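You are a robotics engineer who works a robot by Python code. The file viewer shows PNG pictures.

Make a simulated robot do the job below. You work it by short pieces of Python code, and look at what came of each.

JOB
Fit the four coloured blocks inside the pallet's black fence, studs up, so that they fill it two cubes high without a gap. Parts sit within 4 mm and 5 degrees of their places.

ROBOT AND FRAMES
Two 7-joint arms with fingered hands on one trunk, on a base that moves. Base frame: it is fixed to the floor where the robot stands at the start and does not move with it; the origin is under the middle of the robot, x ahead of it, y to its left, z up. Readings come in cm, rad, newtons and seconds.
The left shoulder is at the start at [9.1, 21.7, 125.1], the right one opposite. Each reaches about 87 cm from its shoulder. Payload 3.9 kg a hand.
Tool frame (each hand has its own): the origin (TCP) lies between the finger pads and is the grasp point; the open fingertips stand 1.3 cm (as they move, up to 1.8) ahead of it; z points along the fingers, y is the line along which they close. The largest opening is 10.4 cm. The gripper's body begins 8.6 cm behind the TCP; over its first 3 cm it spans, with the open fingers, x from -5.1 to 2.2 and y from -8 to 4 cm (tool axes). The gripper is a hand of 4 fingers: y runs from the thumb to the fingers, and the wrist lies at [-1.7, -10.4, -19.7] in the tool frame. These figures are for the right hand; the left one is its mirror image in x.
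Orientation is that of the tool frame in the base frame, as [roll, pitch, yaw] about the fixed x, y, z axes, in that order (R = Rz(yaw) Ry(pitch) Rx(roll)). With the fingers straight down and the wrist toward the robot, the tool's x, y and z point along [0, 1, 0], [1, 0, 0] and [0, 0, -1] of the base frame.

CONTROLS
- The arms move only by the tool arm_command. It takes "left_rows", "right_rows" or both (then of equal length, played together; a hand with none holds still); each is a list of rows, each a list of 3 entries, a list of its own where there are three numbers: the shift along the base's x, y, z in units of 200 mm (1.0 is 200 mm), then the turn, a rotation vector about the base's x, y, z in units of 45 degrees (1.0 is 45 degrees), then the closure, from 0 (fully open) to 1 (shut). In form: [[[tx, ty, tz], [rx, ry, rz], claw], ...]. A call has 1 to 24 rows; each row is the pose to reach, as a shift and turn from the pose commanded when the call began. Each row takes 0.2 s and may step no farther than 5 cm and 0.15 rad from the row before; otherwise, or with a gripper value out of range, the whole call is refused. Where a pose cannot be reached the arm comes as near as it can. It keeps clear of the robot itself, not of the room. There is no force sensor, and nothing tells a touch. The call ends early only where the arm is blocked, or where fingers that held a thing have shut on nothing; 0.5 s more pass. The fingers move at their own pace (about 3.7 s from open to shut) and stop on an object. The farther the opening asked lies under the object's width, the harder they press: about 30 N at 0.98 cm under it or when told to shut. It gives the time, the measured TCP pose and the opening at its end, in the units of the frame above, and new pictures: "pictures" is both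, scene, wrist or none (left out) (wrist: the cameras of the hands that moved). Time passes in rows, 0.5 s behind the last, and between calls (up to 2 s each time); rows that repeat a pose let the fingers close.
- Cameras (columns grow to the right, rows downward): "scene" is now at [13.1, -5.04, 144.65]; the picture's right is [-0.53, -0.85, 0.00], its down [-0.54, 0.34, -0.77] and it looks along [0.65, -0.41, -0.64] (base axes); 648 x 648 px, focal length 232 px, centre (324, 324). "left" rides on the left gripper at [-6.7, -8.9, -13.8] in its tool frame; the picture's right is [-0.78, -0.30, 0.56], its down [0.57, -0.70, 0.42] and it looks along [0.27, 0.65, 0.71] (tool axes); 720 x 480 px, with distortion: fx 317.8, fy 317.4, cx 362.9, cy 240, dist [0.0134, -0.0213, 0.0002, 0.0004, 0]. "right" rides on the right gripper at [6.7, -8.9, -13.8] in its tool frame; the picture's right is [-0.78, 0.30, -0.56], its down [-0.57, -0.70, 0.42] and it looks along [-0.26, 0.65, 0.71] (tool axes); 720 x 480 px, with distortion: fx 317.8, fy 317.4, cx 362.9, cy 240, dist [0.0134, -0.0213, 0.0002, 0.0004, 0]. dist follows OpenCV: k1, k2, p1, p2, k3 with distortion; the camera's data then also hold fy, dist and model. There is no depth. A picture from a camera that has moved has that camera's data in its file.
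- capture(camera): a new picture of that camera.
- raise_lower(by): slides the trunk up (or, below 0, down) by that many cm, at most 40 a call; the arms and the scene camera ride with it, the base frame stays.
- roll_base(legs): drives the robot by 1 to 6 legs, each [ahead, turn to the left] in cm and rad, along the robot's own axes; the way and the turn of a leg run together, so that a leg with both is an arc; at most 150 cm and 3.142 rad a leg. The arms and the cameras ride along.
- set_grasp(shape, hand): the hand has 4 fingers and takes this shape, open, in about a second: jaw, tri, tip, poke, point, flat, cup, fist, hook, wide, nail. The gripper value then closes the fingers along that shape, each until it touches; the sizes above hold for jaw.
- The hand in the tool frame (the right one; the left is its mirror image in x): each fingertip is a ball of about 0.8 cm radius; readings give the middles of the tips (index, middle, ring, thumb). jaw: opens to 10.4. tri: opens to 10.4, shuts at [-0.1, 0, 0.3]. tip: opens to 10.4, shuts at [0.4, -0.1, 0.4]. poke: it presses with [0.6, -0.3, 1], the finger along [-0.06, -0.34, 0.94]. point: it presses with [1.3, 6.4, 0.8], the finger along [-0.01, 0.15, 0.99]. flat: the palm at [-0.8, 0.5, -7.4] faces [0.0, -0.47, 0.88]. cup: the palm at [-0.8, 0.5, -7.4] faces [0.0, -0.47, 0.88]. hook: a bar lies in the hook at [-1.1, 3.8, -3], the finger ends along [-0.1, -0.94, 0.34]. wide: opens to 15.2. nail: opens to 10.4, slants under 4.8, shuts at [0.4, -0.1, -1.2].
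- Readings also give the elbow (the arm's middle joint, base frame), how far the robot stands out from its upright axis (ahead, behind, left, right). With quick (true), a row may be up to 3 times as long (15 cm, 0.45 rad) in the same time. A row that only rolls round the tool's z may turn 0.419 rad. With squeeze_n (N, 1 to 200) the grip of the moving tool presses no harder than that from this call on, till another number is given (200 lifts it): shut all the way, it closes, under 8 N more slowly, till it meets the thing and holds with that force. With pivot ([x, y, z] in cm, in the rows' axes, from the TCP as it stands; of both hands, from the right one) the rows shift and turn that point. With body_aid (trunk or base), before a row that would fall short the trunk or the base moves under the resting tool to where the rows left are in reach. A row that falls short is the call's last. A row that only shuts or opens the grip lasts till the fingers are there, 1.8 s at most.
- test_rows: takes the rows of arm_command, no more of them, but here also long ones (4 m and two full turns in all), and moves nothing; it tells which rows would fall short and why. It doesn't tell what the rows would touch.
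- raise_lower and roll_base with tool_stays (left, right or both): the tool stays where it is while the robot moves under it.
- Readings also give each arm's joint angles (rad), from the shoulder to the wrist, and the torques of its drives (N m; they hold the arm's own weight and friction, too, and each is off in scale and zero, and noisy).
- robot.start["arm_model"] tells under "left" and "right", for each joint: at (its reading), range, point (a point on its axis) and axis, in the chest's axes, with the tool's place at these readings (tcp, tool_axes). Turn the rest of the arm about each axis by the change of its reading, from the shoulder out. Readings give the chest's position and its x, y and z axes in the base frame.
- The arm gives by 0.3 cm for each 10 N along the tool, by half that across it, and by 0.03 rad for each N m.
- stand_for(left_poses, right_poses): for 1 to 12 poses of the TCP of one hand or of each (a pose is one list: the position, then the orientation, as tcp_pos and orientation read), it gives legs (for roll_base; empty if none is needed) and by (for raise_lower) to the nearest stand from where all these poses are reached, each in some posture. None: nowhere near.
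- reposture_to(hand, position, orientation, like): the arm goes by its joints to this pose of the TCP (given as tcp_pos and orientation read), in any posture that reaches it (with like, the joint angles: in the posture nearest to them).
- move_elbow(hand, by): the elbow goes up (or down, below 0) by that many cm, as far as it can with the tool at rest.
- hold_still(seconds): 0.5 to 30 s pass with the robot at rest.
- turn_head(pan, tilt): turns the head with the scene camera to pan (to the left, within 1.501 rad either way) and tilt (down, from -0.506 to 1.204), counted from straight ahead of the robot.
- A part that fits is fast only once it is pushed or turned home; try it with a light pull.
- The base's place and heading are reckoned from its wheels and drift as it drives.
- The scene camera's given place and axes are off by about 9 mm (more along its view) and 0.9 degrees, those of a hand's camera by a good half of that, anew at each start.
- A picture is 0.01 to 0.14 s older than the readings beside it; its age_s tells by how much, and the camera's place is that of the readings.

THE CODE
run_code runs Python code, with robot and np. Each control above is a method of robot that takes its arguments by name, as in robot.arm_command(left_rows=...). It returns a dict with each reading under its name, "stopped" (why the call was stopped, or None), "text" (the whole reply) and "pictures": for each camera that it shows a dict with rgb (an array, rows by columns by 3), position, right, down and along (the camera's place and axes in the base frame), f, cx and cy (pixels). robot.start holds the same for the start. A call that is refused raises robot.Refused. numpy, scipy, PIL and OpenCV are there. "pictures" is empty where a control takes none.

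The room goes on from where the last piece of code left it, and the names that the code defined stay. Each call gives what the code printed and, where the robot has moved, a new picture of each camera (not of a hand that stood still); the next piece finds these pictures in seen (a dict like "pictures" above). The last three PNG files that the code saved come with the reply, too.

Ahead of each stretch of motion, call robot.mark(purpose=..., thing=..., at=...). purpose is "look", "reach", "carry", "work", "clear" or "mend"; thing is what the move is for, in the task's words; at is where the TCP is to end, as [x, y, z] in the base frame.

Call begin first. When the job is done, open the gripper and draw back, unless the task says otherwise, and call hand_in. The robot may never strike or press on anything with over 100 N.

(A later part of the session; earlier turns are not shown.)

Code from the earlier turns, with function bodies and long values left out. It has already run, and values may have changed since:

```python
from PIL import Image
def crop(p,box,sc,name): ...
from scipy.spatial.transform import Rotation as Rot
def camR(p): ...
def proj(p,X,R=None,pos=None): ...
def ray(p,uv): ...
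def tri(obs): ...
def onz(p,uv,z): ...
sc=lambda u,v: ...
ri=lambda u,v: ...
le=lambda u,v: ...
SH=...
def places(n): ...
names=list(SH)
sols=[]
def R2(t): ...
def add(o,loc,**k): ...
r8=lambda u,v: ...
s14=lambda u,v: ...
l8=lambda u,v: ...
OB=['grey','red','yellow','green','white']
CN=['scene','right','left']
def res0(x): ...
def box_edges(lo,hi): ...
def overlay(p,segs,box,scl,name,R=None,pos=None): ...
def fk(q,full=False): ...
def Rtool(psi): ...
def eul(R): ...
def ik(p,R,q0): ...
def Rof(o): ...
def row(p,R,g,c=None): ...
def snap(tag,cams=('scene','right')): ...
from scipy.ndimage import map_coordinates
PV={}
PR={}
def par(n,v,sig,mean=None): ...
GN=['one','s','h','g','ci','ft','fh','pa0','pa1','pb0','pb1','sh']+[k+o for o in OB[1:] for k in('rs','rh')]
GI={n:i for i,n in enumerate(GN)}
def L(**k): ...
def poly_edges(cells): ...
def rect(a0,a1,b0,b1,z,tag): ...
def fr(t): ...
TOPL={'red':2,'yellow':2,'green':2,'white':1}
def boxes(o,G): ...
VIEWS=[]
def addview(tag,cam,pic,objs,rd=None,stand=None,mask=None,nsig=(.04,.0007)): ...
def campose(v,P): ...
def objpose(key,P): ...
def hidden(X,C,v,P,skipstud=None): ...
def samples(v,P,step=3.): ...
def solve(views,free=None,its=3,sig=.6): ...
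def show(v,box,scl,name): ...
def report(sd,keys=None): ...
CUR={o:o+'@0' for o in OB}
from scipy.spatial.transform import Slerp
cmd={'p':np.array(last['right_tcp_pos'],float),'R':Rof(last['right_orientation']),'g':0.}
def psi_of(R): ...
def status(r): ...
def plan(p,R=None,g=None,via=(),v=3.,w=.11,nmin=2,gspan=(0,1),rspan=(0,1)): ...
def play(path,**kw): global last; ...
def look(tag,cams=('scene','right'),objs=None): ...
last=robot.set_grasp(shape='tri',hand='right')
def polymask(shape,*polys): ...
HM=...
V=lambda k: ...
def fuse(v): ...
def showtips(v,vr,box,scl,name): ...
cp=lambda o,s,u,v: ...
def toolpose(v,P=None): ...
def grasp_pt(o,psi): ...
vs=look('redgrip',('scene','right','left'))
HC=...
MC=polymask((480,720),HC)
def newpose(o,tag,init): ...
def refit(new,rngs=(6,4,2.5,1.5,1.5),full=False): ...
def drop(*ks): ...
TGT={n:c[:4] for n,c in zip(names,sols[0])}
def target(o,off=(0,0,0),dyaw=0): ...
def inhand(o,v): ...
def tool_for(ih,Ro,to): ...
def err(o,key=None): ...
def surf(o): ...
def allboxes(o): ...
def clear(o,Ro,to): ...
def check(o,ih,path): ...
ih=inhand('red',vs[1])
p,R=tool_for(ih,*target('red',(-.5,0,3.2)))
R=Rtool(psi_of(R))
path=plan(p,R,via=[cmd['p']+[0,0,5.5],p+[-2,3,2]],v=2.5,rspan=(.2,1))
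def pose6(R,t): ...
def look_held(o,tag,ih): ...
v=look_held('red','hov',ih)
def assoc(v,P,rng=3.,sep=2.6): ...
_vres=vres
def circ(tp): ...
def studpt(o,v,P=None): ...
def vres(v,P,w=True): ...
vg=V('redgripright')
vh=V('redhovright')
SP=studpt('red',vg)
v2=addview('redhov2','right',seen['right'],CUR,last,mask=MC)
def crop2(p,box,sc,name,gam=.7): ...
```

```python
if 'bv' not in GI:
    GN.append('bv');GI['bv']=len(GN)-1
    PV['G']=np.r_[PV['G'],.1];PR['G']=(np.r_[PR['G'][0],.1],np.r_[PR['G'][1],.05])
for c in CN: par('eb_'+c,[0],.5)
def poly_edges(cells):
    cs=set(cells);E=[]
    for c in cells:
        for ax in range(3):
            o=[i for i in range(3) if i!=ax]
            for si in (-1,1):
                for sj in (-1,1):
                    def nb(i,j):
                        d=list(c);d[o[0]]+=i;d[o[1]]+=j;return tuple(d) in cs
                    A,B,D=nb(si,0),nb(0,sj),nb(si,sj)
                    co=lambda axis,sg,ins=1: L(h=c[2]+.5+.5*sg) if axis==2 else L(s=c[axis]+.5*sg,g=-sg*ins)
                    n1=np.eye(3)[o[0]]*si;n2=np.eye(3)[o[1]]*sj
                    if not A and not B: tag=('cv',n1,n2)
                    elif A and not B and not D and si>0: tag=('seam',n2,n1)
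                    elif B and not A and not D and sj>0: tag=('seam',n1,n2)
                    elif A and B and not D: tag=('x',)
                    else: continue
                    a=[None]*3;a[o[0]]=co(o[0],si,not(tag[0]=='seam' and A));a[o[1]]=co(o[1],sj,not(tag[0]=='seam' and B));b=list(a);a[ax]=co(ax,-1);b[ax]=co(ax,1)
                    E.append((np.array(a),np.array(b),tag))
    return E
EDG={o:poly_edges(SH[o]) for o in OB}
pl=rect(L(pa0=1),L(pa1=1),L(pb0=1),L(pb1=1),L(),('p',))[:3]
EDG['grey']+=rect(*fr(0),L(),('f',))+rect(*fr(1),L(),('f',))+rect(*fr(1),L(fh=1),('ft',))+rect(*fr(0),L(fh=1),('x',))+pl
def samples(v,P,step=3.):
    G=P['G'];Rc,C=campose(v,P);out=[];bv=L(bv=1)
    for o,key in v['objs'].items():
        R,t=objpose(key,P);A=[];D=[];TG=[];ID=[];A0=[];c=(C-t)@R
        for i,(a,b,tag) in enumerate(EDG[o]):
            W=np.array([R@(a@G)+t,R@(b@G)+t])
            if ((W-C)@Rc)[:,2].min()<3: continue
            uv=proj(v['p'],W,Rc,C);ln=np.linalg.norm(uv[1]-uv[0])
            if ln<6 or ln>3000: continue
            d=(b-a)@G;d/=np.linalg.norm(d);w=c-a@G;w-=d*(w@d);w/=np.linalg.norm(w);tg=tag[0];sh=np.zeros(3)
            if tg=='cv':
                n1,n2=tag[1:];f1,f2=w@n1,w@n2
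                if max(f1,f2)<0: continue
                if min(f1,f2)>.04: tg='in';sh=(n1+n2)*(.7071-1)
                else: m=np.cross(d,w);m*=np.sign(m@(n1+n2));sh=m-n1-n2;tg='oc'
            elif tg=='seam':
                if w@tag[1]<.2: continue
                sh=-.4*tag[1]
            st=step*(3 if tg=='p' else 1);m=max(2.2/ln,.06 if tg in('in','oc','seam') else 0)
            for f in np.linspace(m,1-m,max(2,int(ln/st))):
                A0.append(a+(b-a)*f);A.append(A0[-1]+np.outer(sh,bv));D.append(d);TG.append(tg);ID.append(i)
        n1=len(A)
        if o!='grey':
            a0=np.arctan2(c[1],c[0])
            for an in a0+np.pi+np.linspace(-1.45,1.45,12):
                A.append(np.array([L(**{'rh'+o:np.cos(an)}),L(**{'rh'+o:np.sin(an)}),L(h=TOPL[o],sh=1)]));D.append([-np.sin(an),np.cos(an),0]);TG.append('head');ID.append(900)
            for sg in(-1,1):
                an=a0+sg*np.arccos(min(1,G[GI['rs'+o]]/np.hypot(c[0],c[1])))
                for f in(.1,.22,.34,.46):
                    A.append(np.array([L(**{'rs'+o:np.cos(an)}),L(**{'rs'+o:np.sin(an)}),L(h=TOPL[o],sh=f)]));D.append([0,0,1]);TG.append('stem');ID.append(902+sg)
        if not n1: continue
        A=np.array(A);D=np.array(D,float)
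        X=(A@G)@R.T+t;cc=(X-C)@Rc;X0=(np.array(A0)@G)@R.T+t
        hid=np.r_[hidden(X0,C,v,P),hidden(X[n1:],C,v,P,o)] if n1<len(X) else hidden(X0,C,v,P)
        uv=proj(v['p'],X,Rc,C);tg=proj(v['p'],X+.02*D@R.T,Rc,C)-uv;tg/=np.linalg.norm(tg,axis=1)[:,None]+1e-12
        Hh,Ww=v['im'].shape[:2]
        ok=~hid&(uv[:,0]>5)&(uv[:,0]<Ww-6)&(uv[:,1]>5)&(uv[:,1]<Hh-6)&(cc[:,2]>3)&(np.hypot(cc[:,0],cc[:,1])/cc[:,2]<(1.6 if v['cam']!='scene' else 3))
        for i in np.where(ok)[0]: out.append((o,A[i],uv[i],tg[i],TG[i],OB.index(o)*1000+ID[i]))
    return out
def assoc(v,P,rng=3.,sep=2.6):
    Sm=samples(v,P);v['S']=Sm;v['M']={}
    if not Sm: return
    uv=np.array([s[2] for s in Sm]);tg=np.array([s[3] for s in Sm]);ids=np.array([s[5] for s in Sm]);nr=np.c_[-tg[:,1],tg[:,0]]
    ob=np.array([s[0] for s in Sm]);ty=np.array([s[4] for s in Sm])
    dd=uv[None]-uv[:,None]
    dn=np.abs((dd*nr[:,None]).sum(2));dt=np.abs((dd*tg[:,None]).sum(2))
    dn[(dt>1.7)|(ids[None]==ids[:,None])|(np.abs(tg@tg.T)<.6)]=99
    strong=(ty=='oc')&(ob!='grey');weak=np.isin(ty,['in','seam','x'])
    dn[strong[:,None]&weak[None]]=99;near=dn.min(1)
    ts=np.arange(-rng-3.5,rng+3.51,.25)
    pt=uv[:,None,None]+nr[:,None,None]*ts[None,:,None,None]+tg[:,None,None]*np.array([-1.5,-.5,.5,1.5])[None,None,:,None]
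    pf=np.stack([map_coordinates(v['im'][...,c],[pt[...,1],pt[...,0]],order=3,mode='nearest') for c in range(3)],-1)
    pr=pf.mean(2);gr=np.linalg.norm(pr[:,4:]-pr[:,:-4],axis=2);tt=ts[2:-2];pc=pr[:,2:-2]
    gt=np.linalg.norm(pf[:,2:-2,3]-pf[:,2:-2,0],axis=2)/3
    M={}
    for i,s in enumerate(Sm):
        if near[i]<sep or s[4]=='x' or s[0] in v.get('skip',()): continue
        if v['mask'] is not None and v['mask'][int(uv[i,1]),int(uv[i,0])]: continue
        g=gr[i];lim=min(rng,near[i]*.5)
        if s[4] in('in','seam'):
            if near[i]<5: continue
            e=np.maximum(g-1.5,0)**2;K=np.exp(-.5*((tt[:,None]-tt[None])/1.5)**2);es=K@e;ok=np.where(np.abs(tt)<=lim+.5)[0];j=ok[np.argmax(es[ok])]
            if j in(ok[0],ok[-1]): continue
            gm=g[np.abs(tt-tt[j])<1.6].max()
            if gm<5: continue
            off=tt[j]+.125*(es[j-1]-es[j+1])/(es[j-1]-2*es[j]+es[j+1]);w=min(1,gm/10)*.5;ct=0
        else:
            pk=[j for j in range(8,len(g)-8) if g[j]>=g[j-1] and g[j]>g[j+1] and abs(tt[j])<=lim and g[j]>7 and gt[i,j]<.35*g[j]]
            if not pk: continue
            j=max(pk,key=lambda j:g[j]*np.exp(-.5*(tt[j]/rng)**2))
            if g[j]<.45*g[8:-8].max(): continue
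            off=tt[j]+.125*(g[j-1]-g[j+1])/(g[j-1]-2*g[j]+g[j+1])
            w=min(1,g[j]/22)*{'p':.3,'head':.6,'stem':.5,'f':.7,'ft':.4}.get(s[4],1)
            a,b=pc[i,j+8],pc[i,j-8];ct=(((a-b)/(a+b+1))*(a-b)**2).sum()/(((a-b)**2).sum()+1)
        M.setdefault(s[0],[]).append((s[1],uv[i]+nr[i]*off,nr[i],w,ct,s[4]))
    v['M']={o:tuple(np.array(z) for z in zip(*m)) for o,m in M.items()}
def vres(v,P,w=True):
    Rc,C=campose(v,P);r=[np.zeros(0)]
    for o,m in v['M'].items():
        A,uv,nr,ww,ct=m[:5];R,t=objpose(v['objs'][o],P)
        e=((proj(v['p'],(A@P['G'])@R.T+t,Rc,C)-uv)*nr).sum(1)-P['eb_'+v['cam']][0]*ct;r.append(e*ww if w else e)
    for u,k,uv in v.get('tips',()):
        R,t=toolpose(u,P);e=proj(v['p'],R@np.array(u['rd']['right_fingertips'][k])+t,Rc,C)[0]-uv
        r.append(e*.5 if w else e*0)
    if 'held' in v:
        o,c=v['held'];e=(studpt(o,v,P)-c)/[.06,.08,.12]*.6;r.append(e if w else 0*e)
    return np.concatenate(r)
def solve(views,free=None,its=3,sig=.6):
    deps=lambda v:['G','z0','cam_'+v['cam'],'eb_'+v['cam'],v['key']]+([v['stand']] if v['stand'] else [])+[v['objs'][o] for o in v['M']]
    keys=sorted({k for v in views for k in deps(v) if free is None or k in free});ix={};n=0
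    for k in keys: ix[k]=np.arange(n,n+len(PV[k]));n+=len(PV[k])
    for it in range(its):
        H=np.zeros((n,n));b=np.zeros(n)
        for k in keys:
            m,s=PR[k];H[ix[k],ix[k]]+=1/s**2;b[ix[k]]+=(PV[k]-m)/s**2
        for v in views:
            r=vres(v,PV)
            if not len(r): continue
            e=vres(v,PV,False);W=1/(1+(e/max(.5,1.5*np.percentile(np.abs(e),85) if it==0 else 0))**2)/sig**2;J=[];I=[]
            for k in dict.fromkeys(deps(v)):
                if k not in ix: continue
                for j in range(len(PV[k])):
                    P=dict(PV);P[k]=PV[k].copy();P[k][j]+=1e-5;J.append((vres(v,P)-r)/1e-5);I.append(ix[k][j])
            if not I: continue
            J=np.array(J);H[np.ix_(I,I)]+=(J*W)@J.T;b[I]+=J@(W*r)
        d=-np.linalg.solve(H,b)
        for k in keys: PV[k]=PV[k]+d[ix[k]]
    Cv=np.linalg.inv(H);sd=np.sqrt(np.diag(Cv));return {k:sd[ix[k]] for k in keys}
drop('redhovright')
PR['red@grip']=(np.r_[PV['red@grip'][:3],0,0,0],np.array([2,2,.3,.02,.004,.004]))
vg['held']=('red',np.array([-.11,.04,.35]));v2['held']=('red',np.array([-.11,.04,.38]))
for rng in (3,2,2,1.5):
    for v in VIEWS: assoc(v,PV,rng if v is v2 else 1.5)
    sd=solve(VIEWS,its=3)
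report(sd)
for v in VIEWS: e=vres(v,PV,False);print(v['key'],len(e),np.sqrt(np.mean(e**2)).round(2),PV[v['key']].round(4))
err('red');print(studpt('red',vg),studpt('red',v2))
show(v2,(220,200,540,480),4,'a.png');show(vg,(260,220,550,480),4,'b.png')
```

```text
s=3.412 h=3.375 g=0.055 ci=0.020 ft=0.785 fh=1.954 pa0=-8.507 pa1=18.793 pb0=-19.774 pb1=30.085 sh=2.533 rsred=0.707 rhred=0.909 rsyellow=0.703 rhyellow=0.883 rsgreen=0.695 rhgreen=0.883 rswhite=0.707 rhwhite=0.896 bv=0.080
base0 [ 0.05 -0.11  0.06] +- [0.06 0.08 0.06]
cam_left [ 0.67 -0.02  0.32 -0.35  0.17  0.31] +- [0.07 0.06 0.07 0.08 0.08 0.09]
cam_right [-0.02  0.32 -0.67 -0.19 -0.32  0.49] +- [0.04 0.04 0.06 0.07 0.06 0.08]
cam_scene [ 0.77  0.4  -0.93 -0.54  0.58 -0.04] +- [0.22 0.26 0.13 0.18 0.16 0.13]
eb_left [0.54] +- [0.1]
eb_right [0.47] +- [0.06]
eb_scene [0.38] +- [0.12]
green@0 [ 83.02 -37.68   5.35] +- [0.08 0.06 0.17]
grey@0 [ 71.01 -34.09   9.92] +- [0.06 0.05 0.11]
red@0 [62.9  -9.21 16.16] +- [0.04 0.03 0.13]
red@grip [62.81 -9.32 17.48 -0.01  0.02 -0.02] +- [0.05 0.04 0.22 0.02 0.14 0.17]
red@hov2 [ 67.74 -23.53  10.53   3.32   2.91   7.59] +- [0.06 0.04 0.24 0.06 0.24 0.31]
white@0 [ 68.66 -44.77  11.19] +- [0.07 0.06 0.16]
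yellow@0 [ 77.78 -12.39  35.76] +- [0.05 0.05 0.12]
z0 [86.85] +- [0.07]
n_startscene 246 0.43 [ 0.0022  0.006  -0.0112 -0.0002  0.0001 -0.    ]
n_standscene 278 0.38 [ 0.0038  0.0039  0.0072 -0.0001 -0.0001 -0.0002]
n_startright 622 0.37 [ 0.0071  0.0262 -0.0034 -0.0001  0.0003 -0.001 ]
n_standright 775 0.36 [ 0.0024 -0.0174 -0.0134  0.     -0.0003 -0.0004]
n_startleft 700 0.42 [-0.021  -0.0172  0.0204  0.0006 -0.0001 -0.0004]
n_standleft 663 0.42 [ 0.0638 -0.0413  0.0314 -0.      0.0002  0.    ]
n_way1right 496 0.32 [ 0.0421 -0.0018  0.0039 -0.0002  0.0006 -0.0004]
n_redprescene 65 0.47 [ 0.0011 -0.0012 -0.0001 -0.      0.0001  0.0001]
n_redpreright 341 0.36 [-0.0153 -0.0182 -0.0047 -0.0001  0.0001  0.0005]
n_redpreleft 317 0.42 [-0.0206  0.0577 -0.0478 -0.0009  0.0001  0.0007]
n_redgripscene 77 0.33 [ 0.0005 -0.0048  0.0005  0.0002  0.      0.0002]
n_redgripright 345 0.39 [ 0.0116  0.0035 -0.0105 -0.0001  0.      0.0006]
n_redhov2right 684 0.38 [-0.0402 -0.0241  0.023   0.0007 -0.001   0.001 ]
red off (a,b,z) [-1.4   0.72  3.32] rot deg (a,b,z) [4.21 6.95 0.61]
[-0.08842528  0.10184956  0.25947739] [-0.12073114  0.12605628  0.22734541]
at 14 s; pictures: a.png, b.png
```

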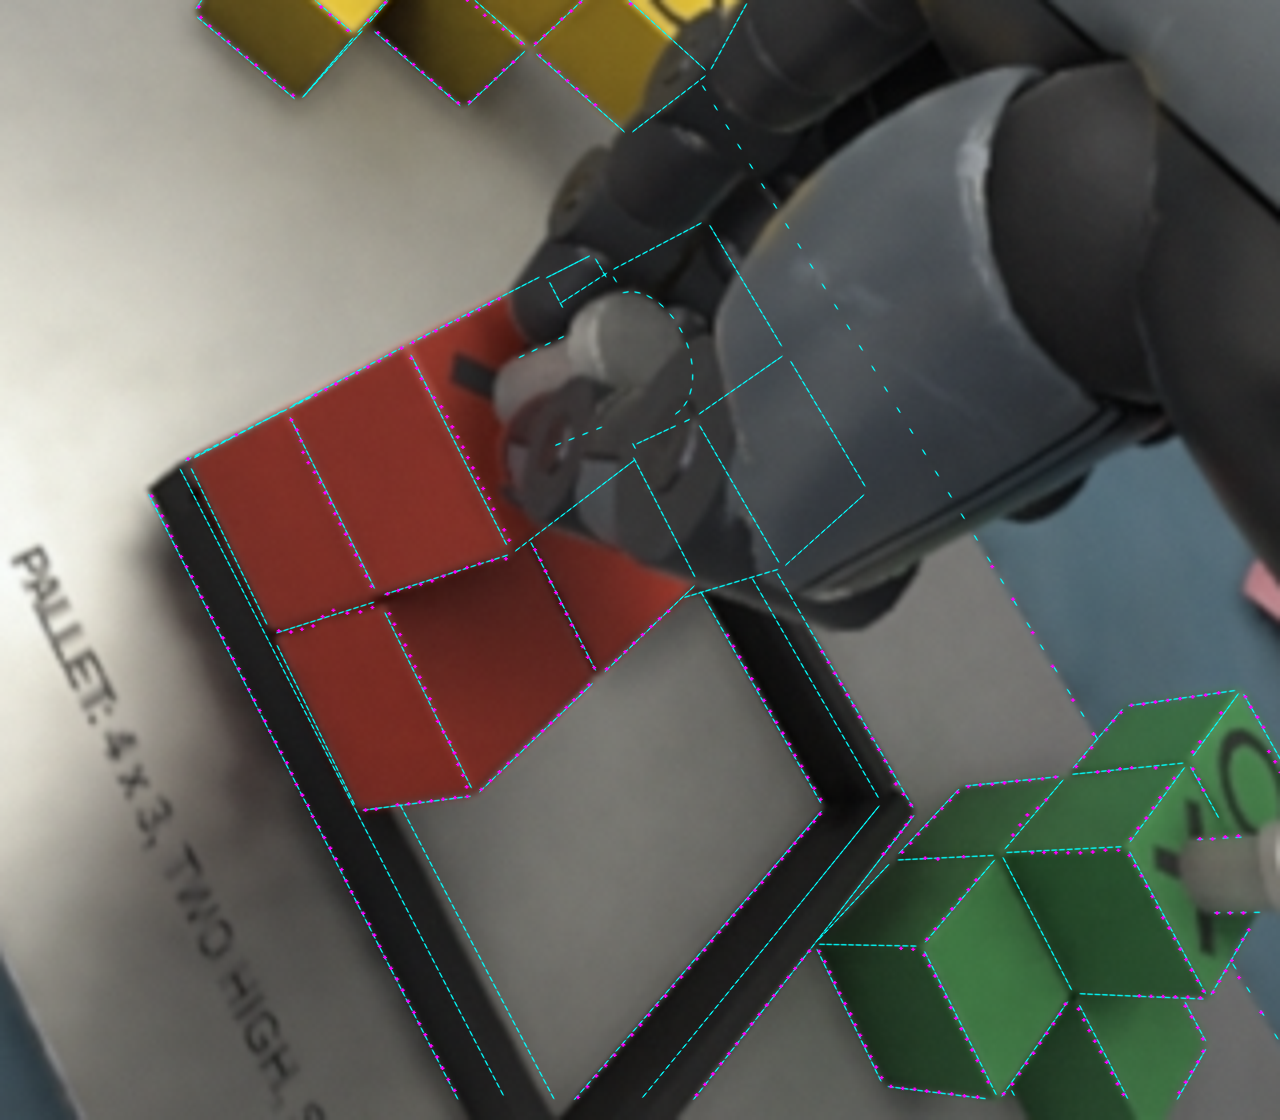

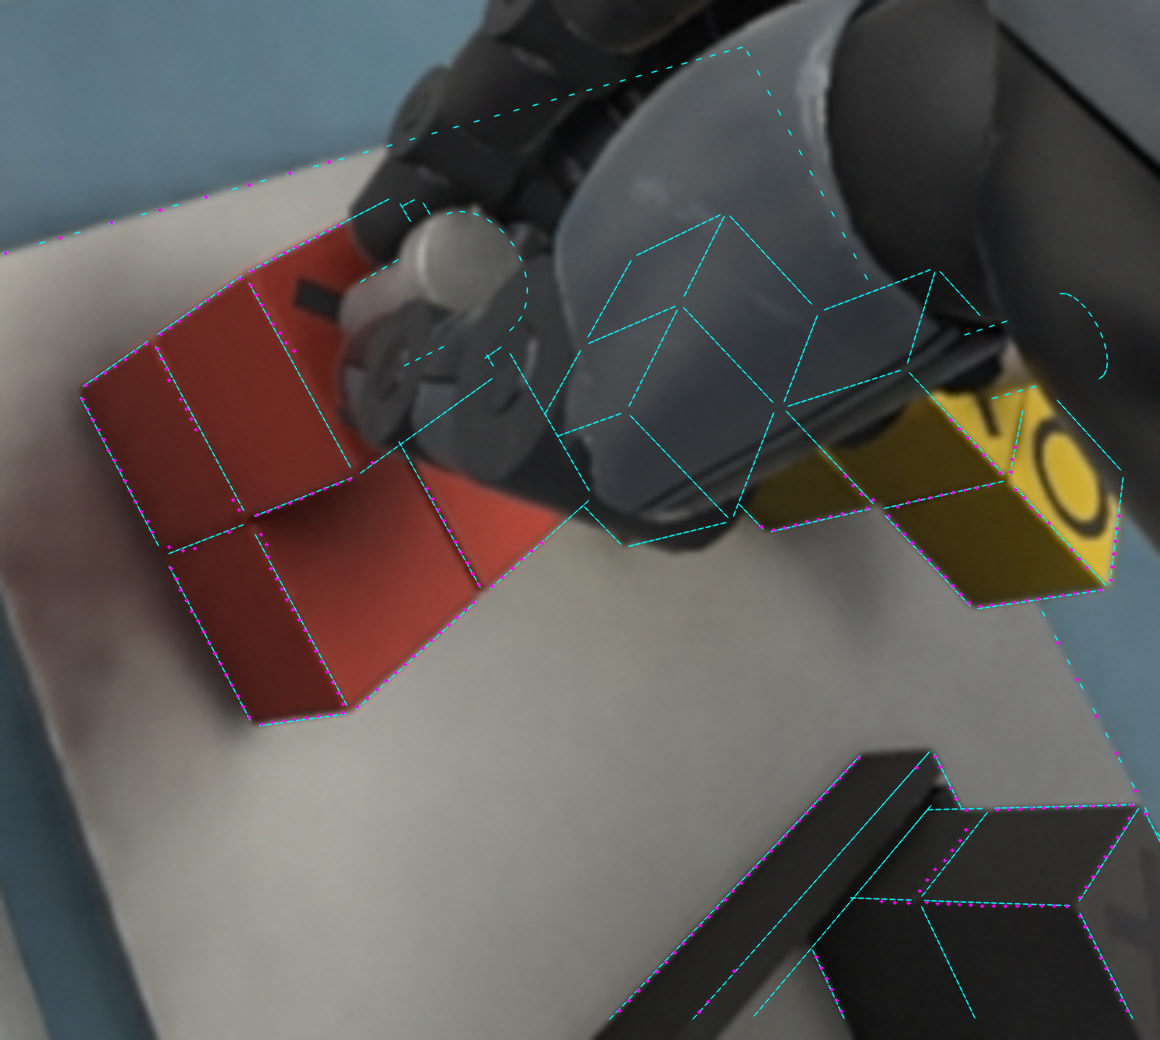

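```python
SPT=np.array([-.11,.11,.25])
def look_held(o,tag,ih,mask=None):
    R=Rof(last['right_orientation']);t=np.array(last['right_tcp_pos'])
    newpose(o,tag,pose6(R@ih[0],t+R@ih[1]))
    v=look(o+tag,('right',))[0];v['mask']=MC if mask is None else mask
    v['held']=(o,np.r_[circ(last['right_fingertips'])+[0,.07],(ih[1]+ih[0]@[0,0,TOPL[o]*PV['G'][2]+1.45])[2]])
    refit([v],(8,6,4,2.5,1.5,1.5));err(o)
    n=inhand(o,v);print('in hand',n[1].round(2),'moved',(n[1]-ih[1]).round(2),np.degrees(Rot.from_matrix(n[0]@ih[0].T).as_rotvec()).round(2),'stud',studpt(o,v).round(2),v['held'][1].round(2))
    R,t=toolpose(v);print('tool-cmd',(t-cmd['p']).round(2),np.degrees(Rot.from_matrix(R@cmd['R'].T).as_rotvec()).round(2))
    print({k:round(d,2) for k,d in clear(o,*objpose(CUR[o],PV)).items()})
    return v
def ihcmd(o):
    Ro,to=objpose(CUR[o],PV);return cmd['R'].T@Ro,cmd['R'].T@(to-cmd['p'])
ih=inhand('red',v2);ic=ihcmd('red')
p,R=tool_for(ic,*target('red',(-.2,-.1,2.6)))
path=plan(p,R,v=1,w=.05)
assert check('red',ic,path)>.2
play(path)
v=look_held('red','lev',ih);show(v,(220,200,540,480),4,'a.png')
```

```text
clear grey:0.79 grey:0.69 grey:0.45 grey:0.31
t 14.9 stop None tcp [68.7, -24.23, 98.09] psi 42.28 z [ 0.129 -0.052 -0.99 ] w 0.63 | cmd [ 68.75 -24.22  97.88] 42.22
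  tips [[0.73, 0.97, 0.38], [-1.18, 0.71, 0.4], [-2.95, -0.45, -6.38], [-0.05, -1.22, 0.17]] q [0.389, 1.087, -0.408, 2.018, 1.086, -1.042, -0.049] elb [28.26, -46.59, 111.41] tq [11.28, 8.2, 7.39, 3.43, -0.94, 0.79, 0.07] chest [10.03, -0.14, 123.16]
n_redlevright {'grey': 271, 'red': 160, 'yellow': 193, 'green': 188} 0.42 [-0.0391  0.049   0.1753 -0.0001 -0.0006  0.0009]
s=3.412 h=3.375 g=0.055 ci=0.020 ft=0.785 fh=1.954 pa0=-8.507 pa1=18.793 pb0=-19.774 pb1=30.085 sh=2.533 rsred=0.707 rhred=0.909 rsyellow=0.703 rhyellow=0.883 rsgreen=0.695 rhgreen=0.883 rswhite=0.707 rhwhite=0.896 bv=0.080
red@lev [ 68.9  -23.99   8.54   2.68   1.24   0.46] +- [0.03 0.02 0.18 0.04 0.2  0.2 ]
red off (a,b,z) [-0.33  0.07  2.68] rot deg (a,b,z) [ 1.3   0.25 -1.38]
in hand [ 1.08 -0.31  8.27] moved [ 0.19  0.07 -0.08] [-0.31  1.23  1.36] stud [-0.12  0.13  0.17] [-0.12  0.11  0.23]
tool-cmd [ 0.03  0.06 -0.  ] [0.05 0.15 0.02]
{'grey': np.float64(0.39), 'yellow': np.float64(7.08), 'green': np.float64(8.83), 'white': np.float64(6.9)}
at 15 s; pictures: scene, right, a.png
```

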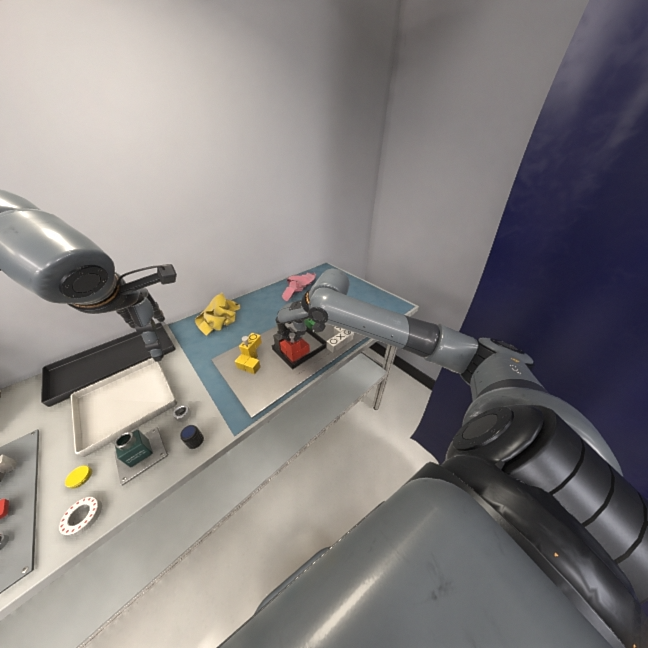

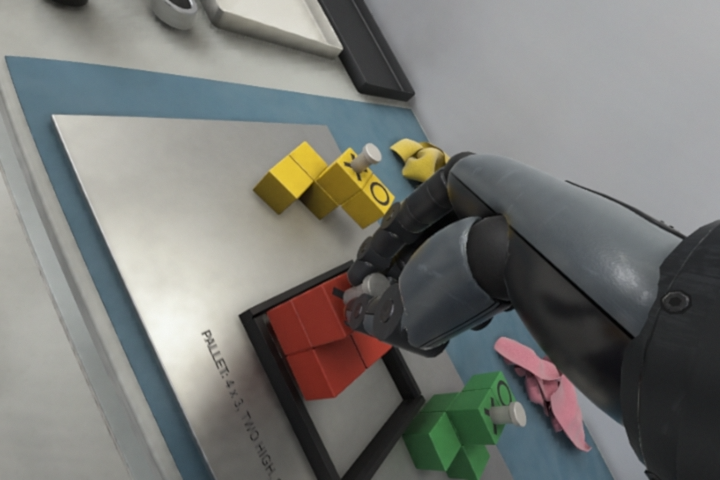

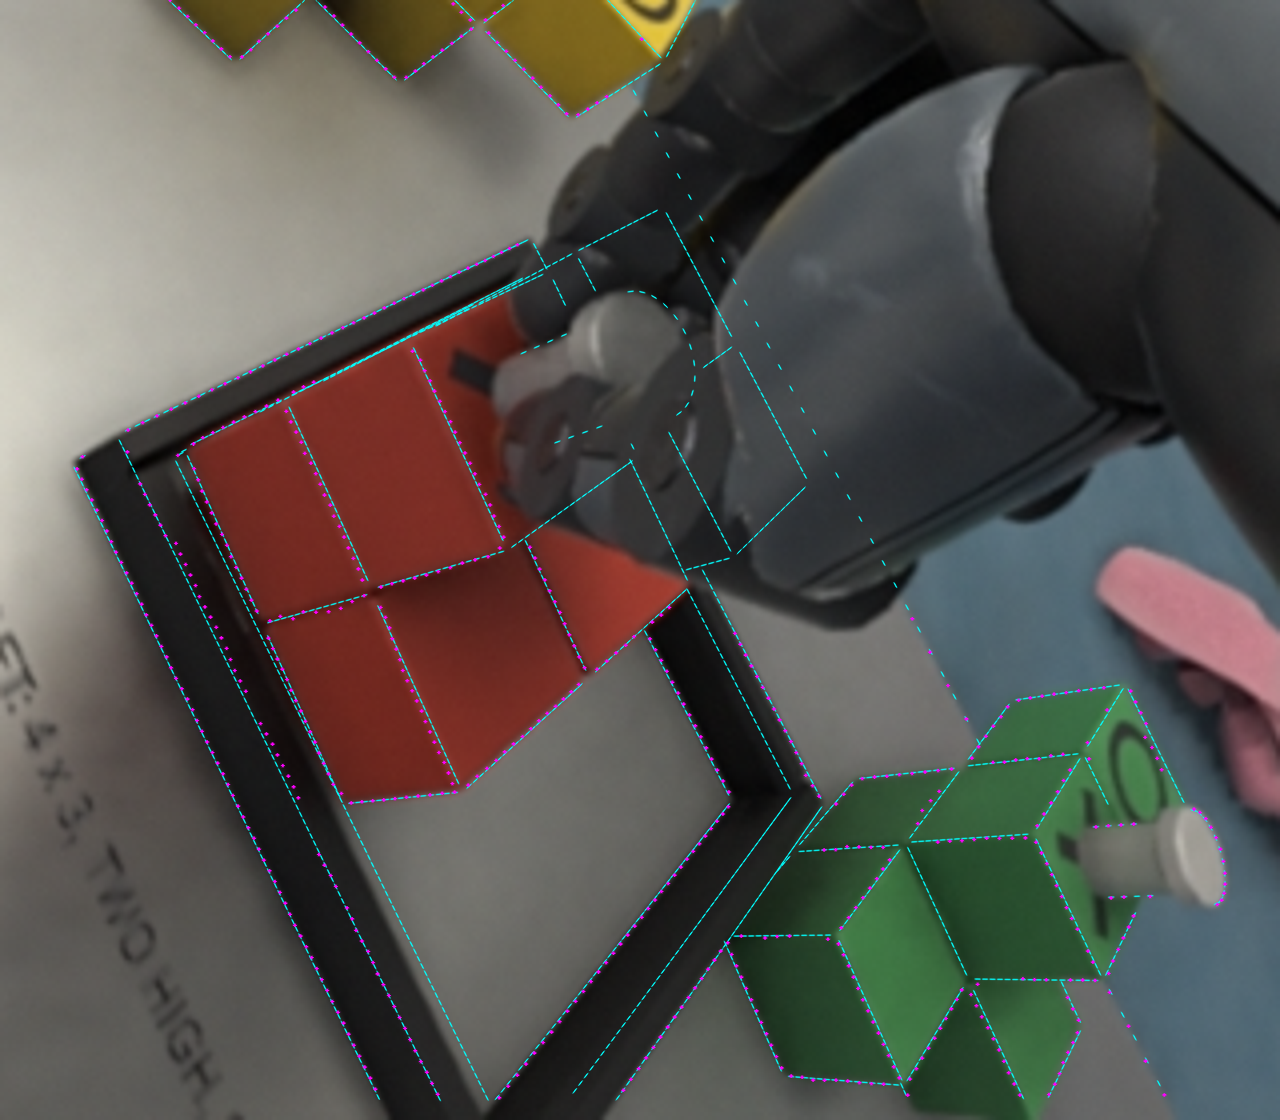

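```python
def descend(o,stages,v=.6):
    # stages: offsets of the block from its place; the turn is done on the first leg
    ic=ihcmd(o);ps=[tool_for(ic,*target(o,s)) for s in stages];R=ps[0][1]
    sl=Slerp([0,1],Rot.from_matrix([cmd['R'],R]));n=max(2,int(np.ceil(np.linalg.norm(ps[0][0]-cmd['p'])/v)),int(np.ceil(Rot.from_matrix(R@cmd['R'].T).magnitude()/.04)))
    path=[(cmd['p']+(ps[0][0]-cmd['p'])*k,sl(k).as_matrix(),1.) for k in np.arange(1,n+1)/n]
    for (a,_),(b,_) in zip(ps[:-1],ps[1:]):
        n=int(np.ceil(np.linalg.norm(b-a)/v));path+=[(a+(b-a)*k,R,1.) for k in np.arange(1,n+1)/n]
    check(o,ic,path);return path
ih=inhand('red',v)
play(descend('red',[(.02,-.08,2.25),(.02,-.05,.8)],v=.5))
v=look_held('red','in',ih);show(v,(220,200,540,480),4,'a.png')
```

```text
clear grey:0.24 grey:0.09 grey:0.09 grey:0.09 grey:0.09
t 16.1 stop None tcp [69.07, -24.08, 96.05] psi 43.76 z [ 0.143 -0.068 -0.987] w 0.63 | cmd [ 69.05 -24.1   96.  ] 43.68
  tips [[0.73, 0.97, 0.38], [-1.18, 0.71, 0.4], [-2.95, -0.45, -6.38], [-0.05, -1.22, 0.17]] q [0.384, 1.066, -0.442, 1.993, 1.052, -1.007, -0.089] elb [28.21, -45.98, 110.74] tq [10.99, 7.46, 7.28, 3.3, -1.03, 0.86, 0.05] chest [10.06, -0.14, 123.15]
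n_redinright {'grey': 263, 'red': 115, 'yellow': 194, 'green': 180} 0.41 [-0.0038  0.0064  0.0645  0.0007  0.0003  0.0008]
s=3.412 h=3.375 g=0.055 ci=0.020 ft=0.785 fh=1.954 pa0=-8.507 pa1=18.793 pb0=-19.774 pb1=30.085 sh=2.533 rsred=0.707 rhred=0.909 rsyellow=0.703 rhyellow=0.883 rsgreen=0.695 rhgreen=0.883 rswhite=0.707 rhwhite=0.896 bv=0.080
red@in [ 69.18 -24.02   9.62   0.87   0.26   0.36] +- [0.06 0.03 0.22 0.07 0.29 0.3 ]
red off (a,b,z) [-0.07 -0.    0.87] rot deg (a,b,z) [ 0.32  0.32 -0.3 ]
in hand [ 1.17 -0.39  8.21] moved [ 0.09 -0.09 -0.07] [0.44 0.47 0.36] stud [-0.09  0.1   0.12] [-0.12  0.11  0.17]
tool-cmd [0.03 0.06 0.01] [ 0.21 -0.1   0.12]
{'grey': np.float64(-0.02), 'yellow': np.float64(6.85), 'green': np.float64(8.79), 'white': np.float64(6.84)}
at 16 s; pictures: scene, right, a.png
```

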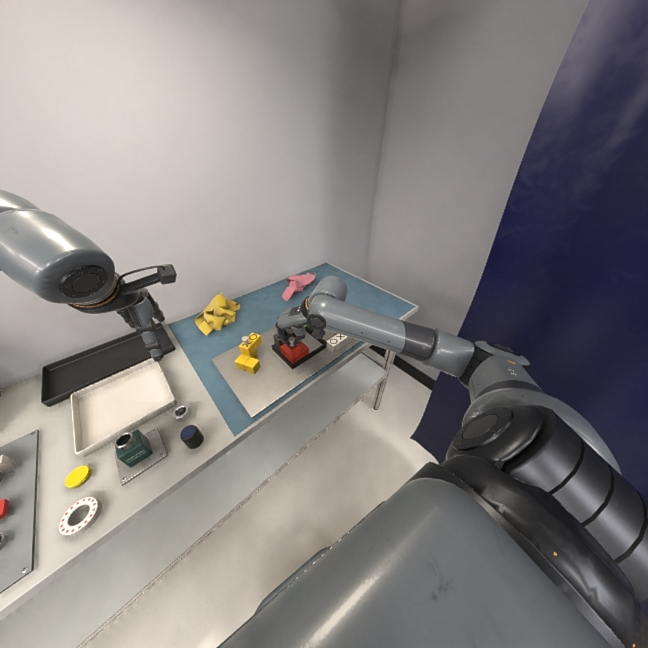

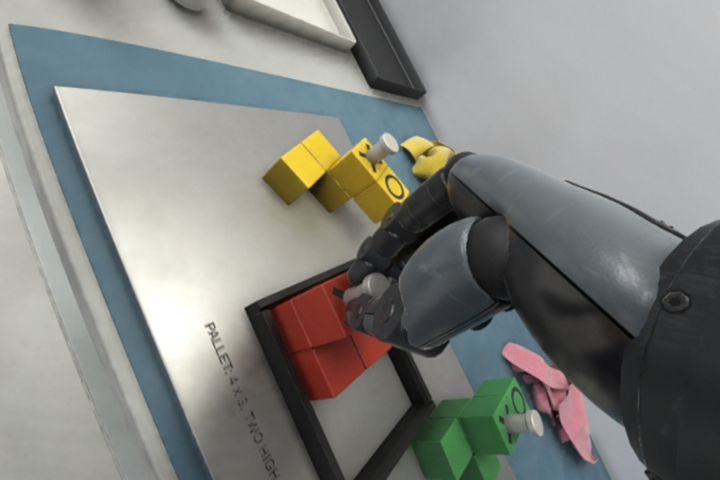

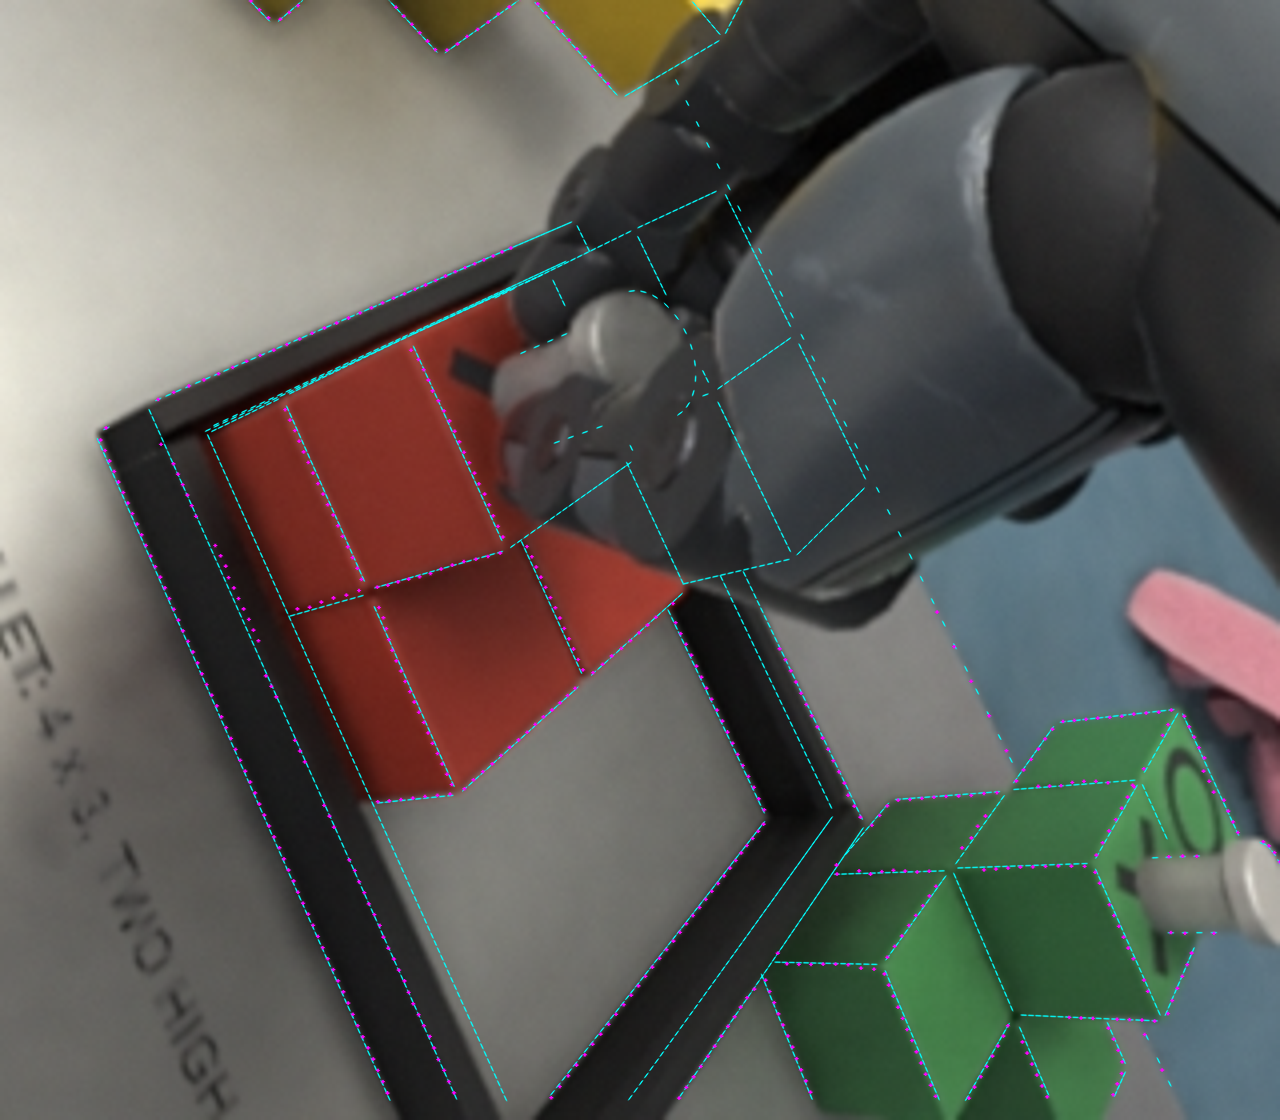

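```python
Rp=objpose('grey@0',PV)[0]
p=cmd['p']+Rp@[.04,.03,-.92]
path=plan(p,v=.6)+[(p,cmd['R'],.7)]
play(path)
Rt,tt=target('red');par('red@put',[tt[0],tt[1],np.arctan2(Rt[1,0],Rt[0,0])],[2,2,.3]);CUR['red']='red@put'
MO=polymask((480,720),HM,HC)
v=look('redput',('right',))[0];v['mask']=MO;refit([v]);err('red');show(v,(220,200,540,480),4,'a.png')
assert last['right_grip_width']>2.7
SO=np.array([-.1,.1,0])
def grasp_pt(o,psi,dz=1.72):
    q=PV[CUR[o]];return np.array([q[0],q[1],PV['z0'][0]+TOPL[o]*PV['G'][2]+dz])-Rtool(psi)@SO
gp=grasp_pt('green',-12)
robot.mark(purpose='reach',thing='green block',at=gp.tolist())
path=plan(gp+[0,0,4],Rtool(-12),.62,via=[cmd['p']+[0,0,3.5],cmd['p']+[1,-1,7],gp+[-1.5,1.5,7]],v=3,rspan=(.12,.95),gspan=(.3,1))
play(path)
v=look('greenpre',('right',))[0];v['mask']=MO;refit([v],full=True);err('red');show(v,(100,100,540,480),3,'b.png')
```

```text
t 17.9 stop None tcp [69.0, -24.06, 95.17] psi 43.91 z [ 0.148 -0.068 -0.987] w 3.35 | cmd [ 69.09 -24.07  95.08] 43.68
  tips [[0.91, 2.26, 0.41], [-1.18, 2.32, 0.41], [-3.0, -0.64, -5.55], [-0.01, -2.55, 0.13]] q [0.375, 1.056, -0.456, 1.981, 1.037, -0.99, -0.094] elb [27.89, -45.88, 110.51] tq [10.31, 7.96, 6.39, 3.09, -0.76, 0.51, 0.11] chest [10.01, -0.12, 123.15]
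n_redputright {'grey': 247, 'red': 75, 'yellow': 193, 'green': 184} 0.41 [-0.0089  0.0847  0.0501 -0.0003 -0.0001  0.0014]
s=3.412 h=3.375 g=0.055 ci=0.020 ft=0.785 fh=1.954 pa0=-8.507 pa1=18.793 pb0=-19.774 pb1=30.085 sh=2.533 rsred=0.707 rhred=0.909 rsyellow=0.703 rhyellow=0.883 rsgreen=0.695 rhgreen=0.883 rswhite=0.707 rhwhite=0.896 bv=0.080
red@put [ 69.31 -24.03   9.75] +- [0.02 0.01 0.34]
red off (a,b,z) [ 0.05 -0.04  0.  ] rot deg (a,b,z) [ 0.    0.   -0.17]
t 21.1 stop None tcp [82.94, -37.5, 99.35] psi -11.85 z [-0.005 -0.003 -1.   ] w 3.94 | cmd [ 82.94 -37.57  99.32] -12.00
  tips [[0.88, 2.67, 0.43], [-1.12, 2.73, 0.38], [-3.03, -0.66, -5.41], [0.02, -2.79, 0.17]] q [0.787, 0.862, -0.52, 1.309, 0.723, -1.197, 0.59] elb [38.27, -40.2, 112.68] tq [14.0, 9.16, 5.49, 3.7, -1.04, 0.47, 0.14] chest [10.03, -0.12, 123.16]
n_greenpreright {'grey': 259, 'red': 21, 'green': 192} 0.45 [-0.017   0.0458  0.0606  0.0005 -0.0008  0.0005]
s=3.407 h=3.366 g=0.053 ci=0.020 ft=0.787 fh=1.964 pa0=-8.428 pa1=18.749 pb0=-19.711 pb1=30.017 sh=2.525 rsred=0.705 rhred=0.906 rsyellow=0.701 rhyellow=0.888 rsgreen=0.692 rhgreen=0.892 rswhite=0.707 rhwhite=0.895 bv=0.082
cam_right [-0.02  0.35 -0.63 -0.14 -0.33  0.49] +- [0.03 0.03 0.05 0.05 0.04 0.05]
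z0 [86.91] +- [0.05]
grey@0 [ 70.99 -34.05   9.94] +- [0.04 0.03 0.08]
red@put [ 69.28 -24.01  10.13] +- [0.04 0.03 0.26]
yellow@0 [ 77.73 -12.38  35.86] +- [0.04 0.03 0.09]
green@0 [ 82.98 -37.64   5.48] +- [0.05 0.04 0.1 ]
white@0 [ 68.65 -44.72  11.24] +- [0.05 0.04 0.15]
red off (a,b,z) [ 0.05 -0.04  0.  ] rot deg (a,b,z) [0.   0.   0.19]
at 21 s; pictures: scene, right, a.png, b.png
```

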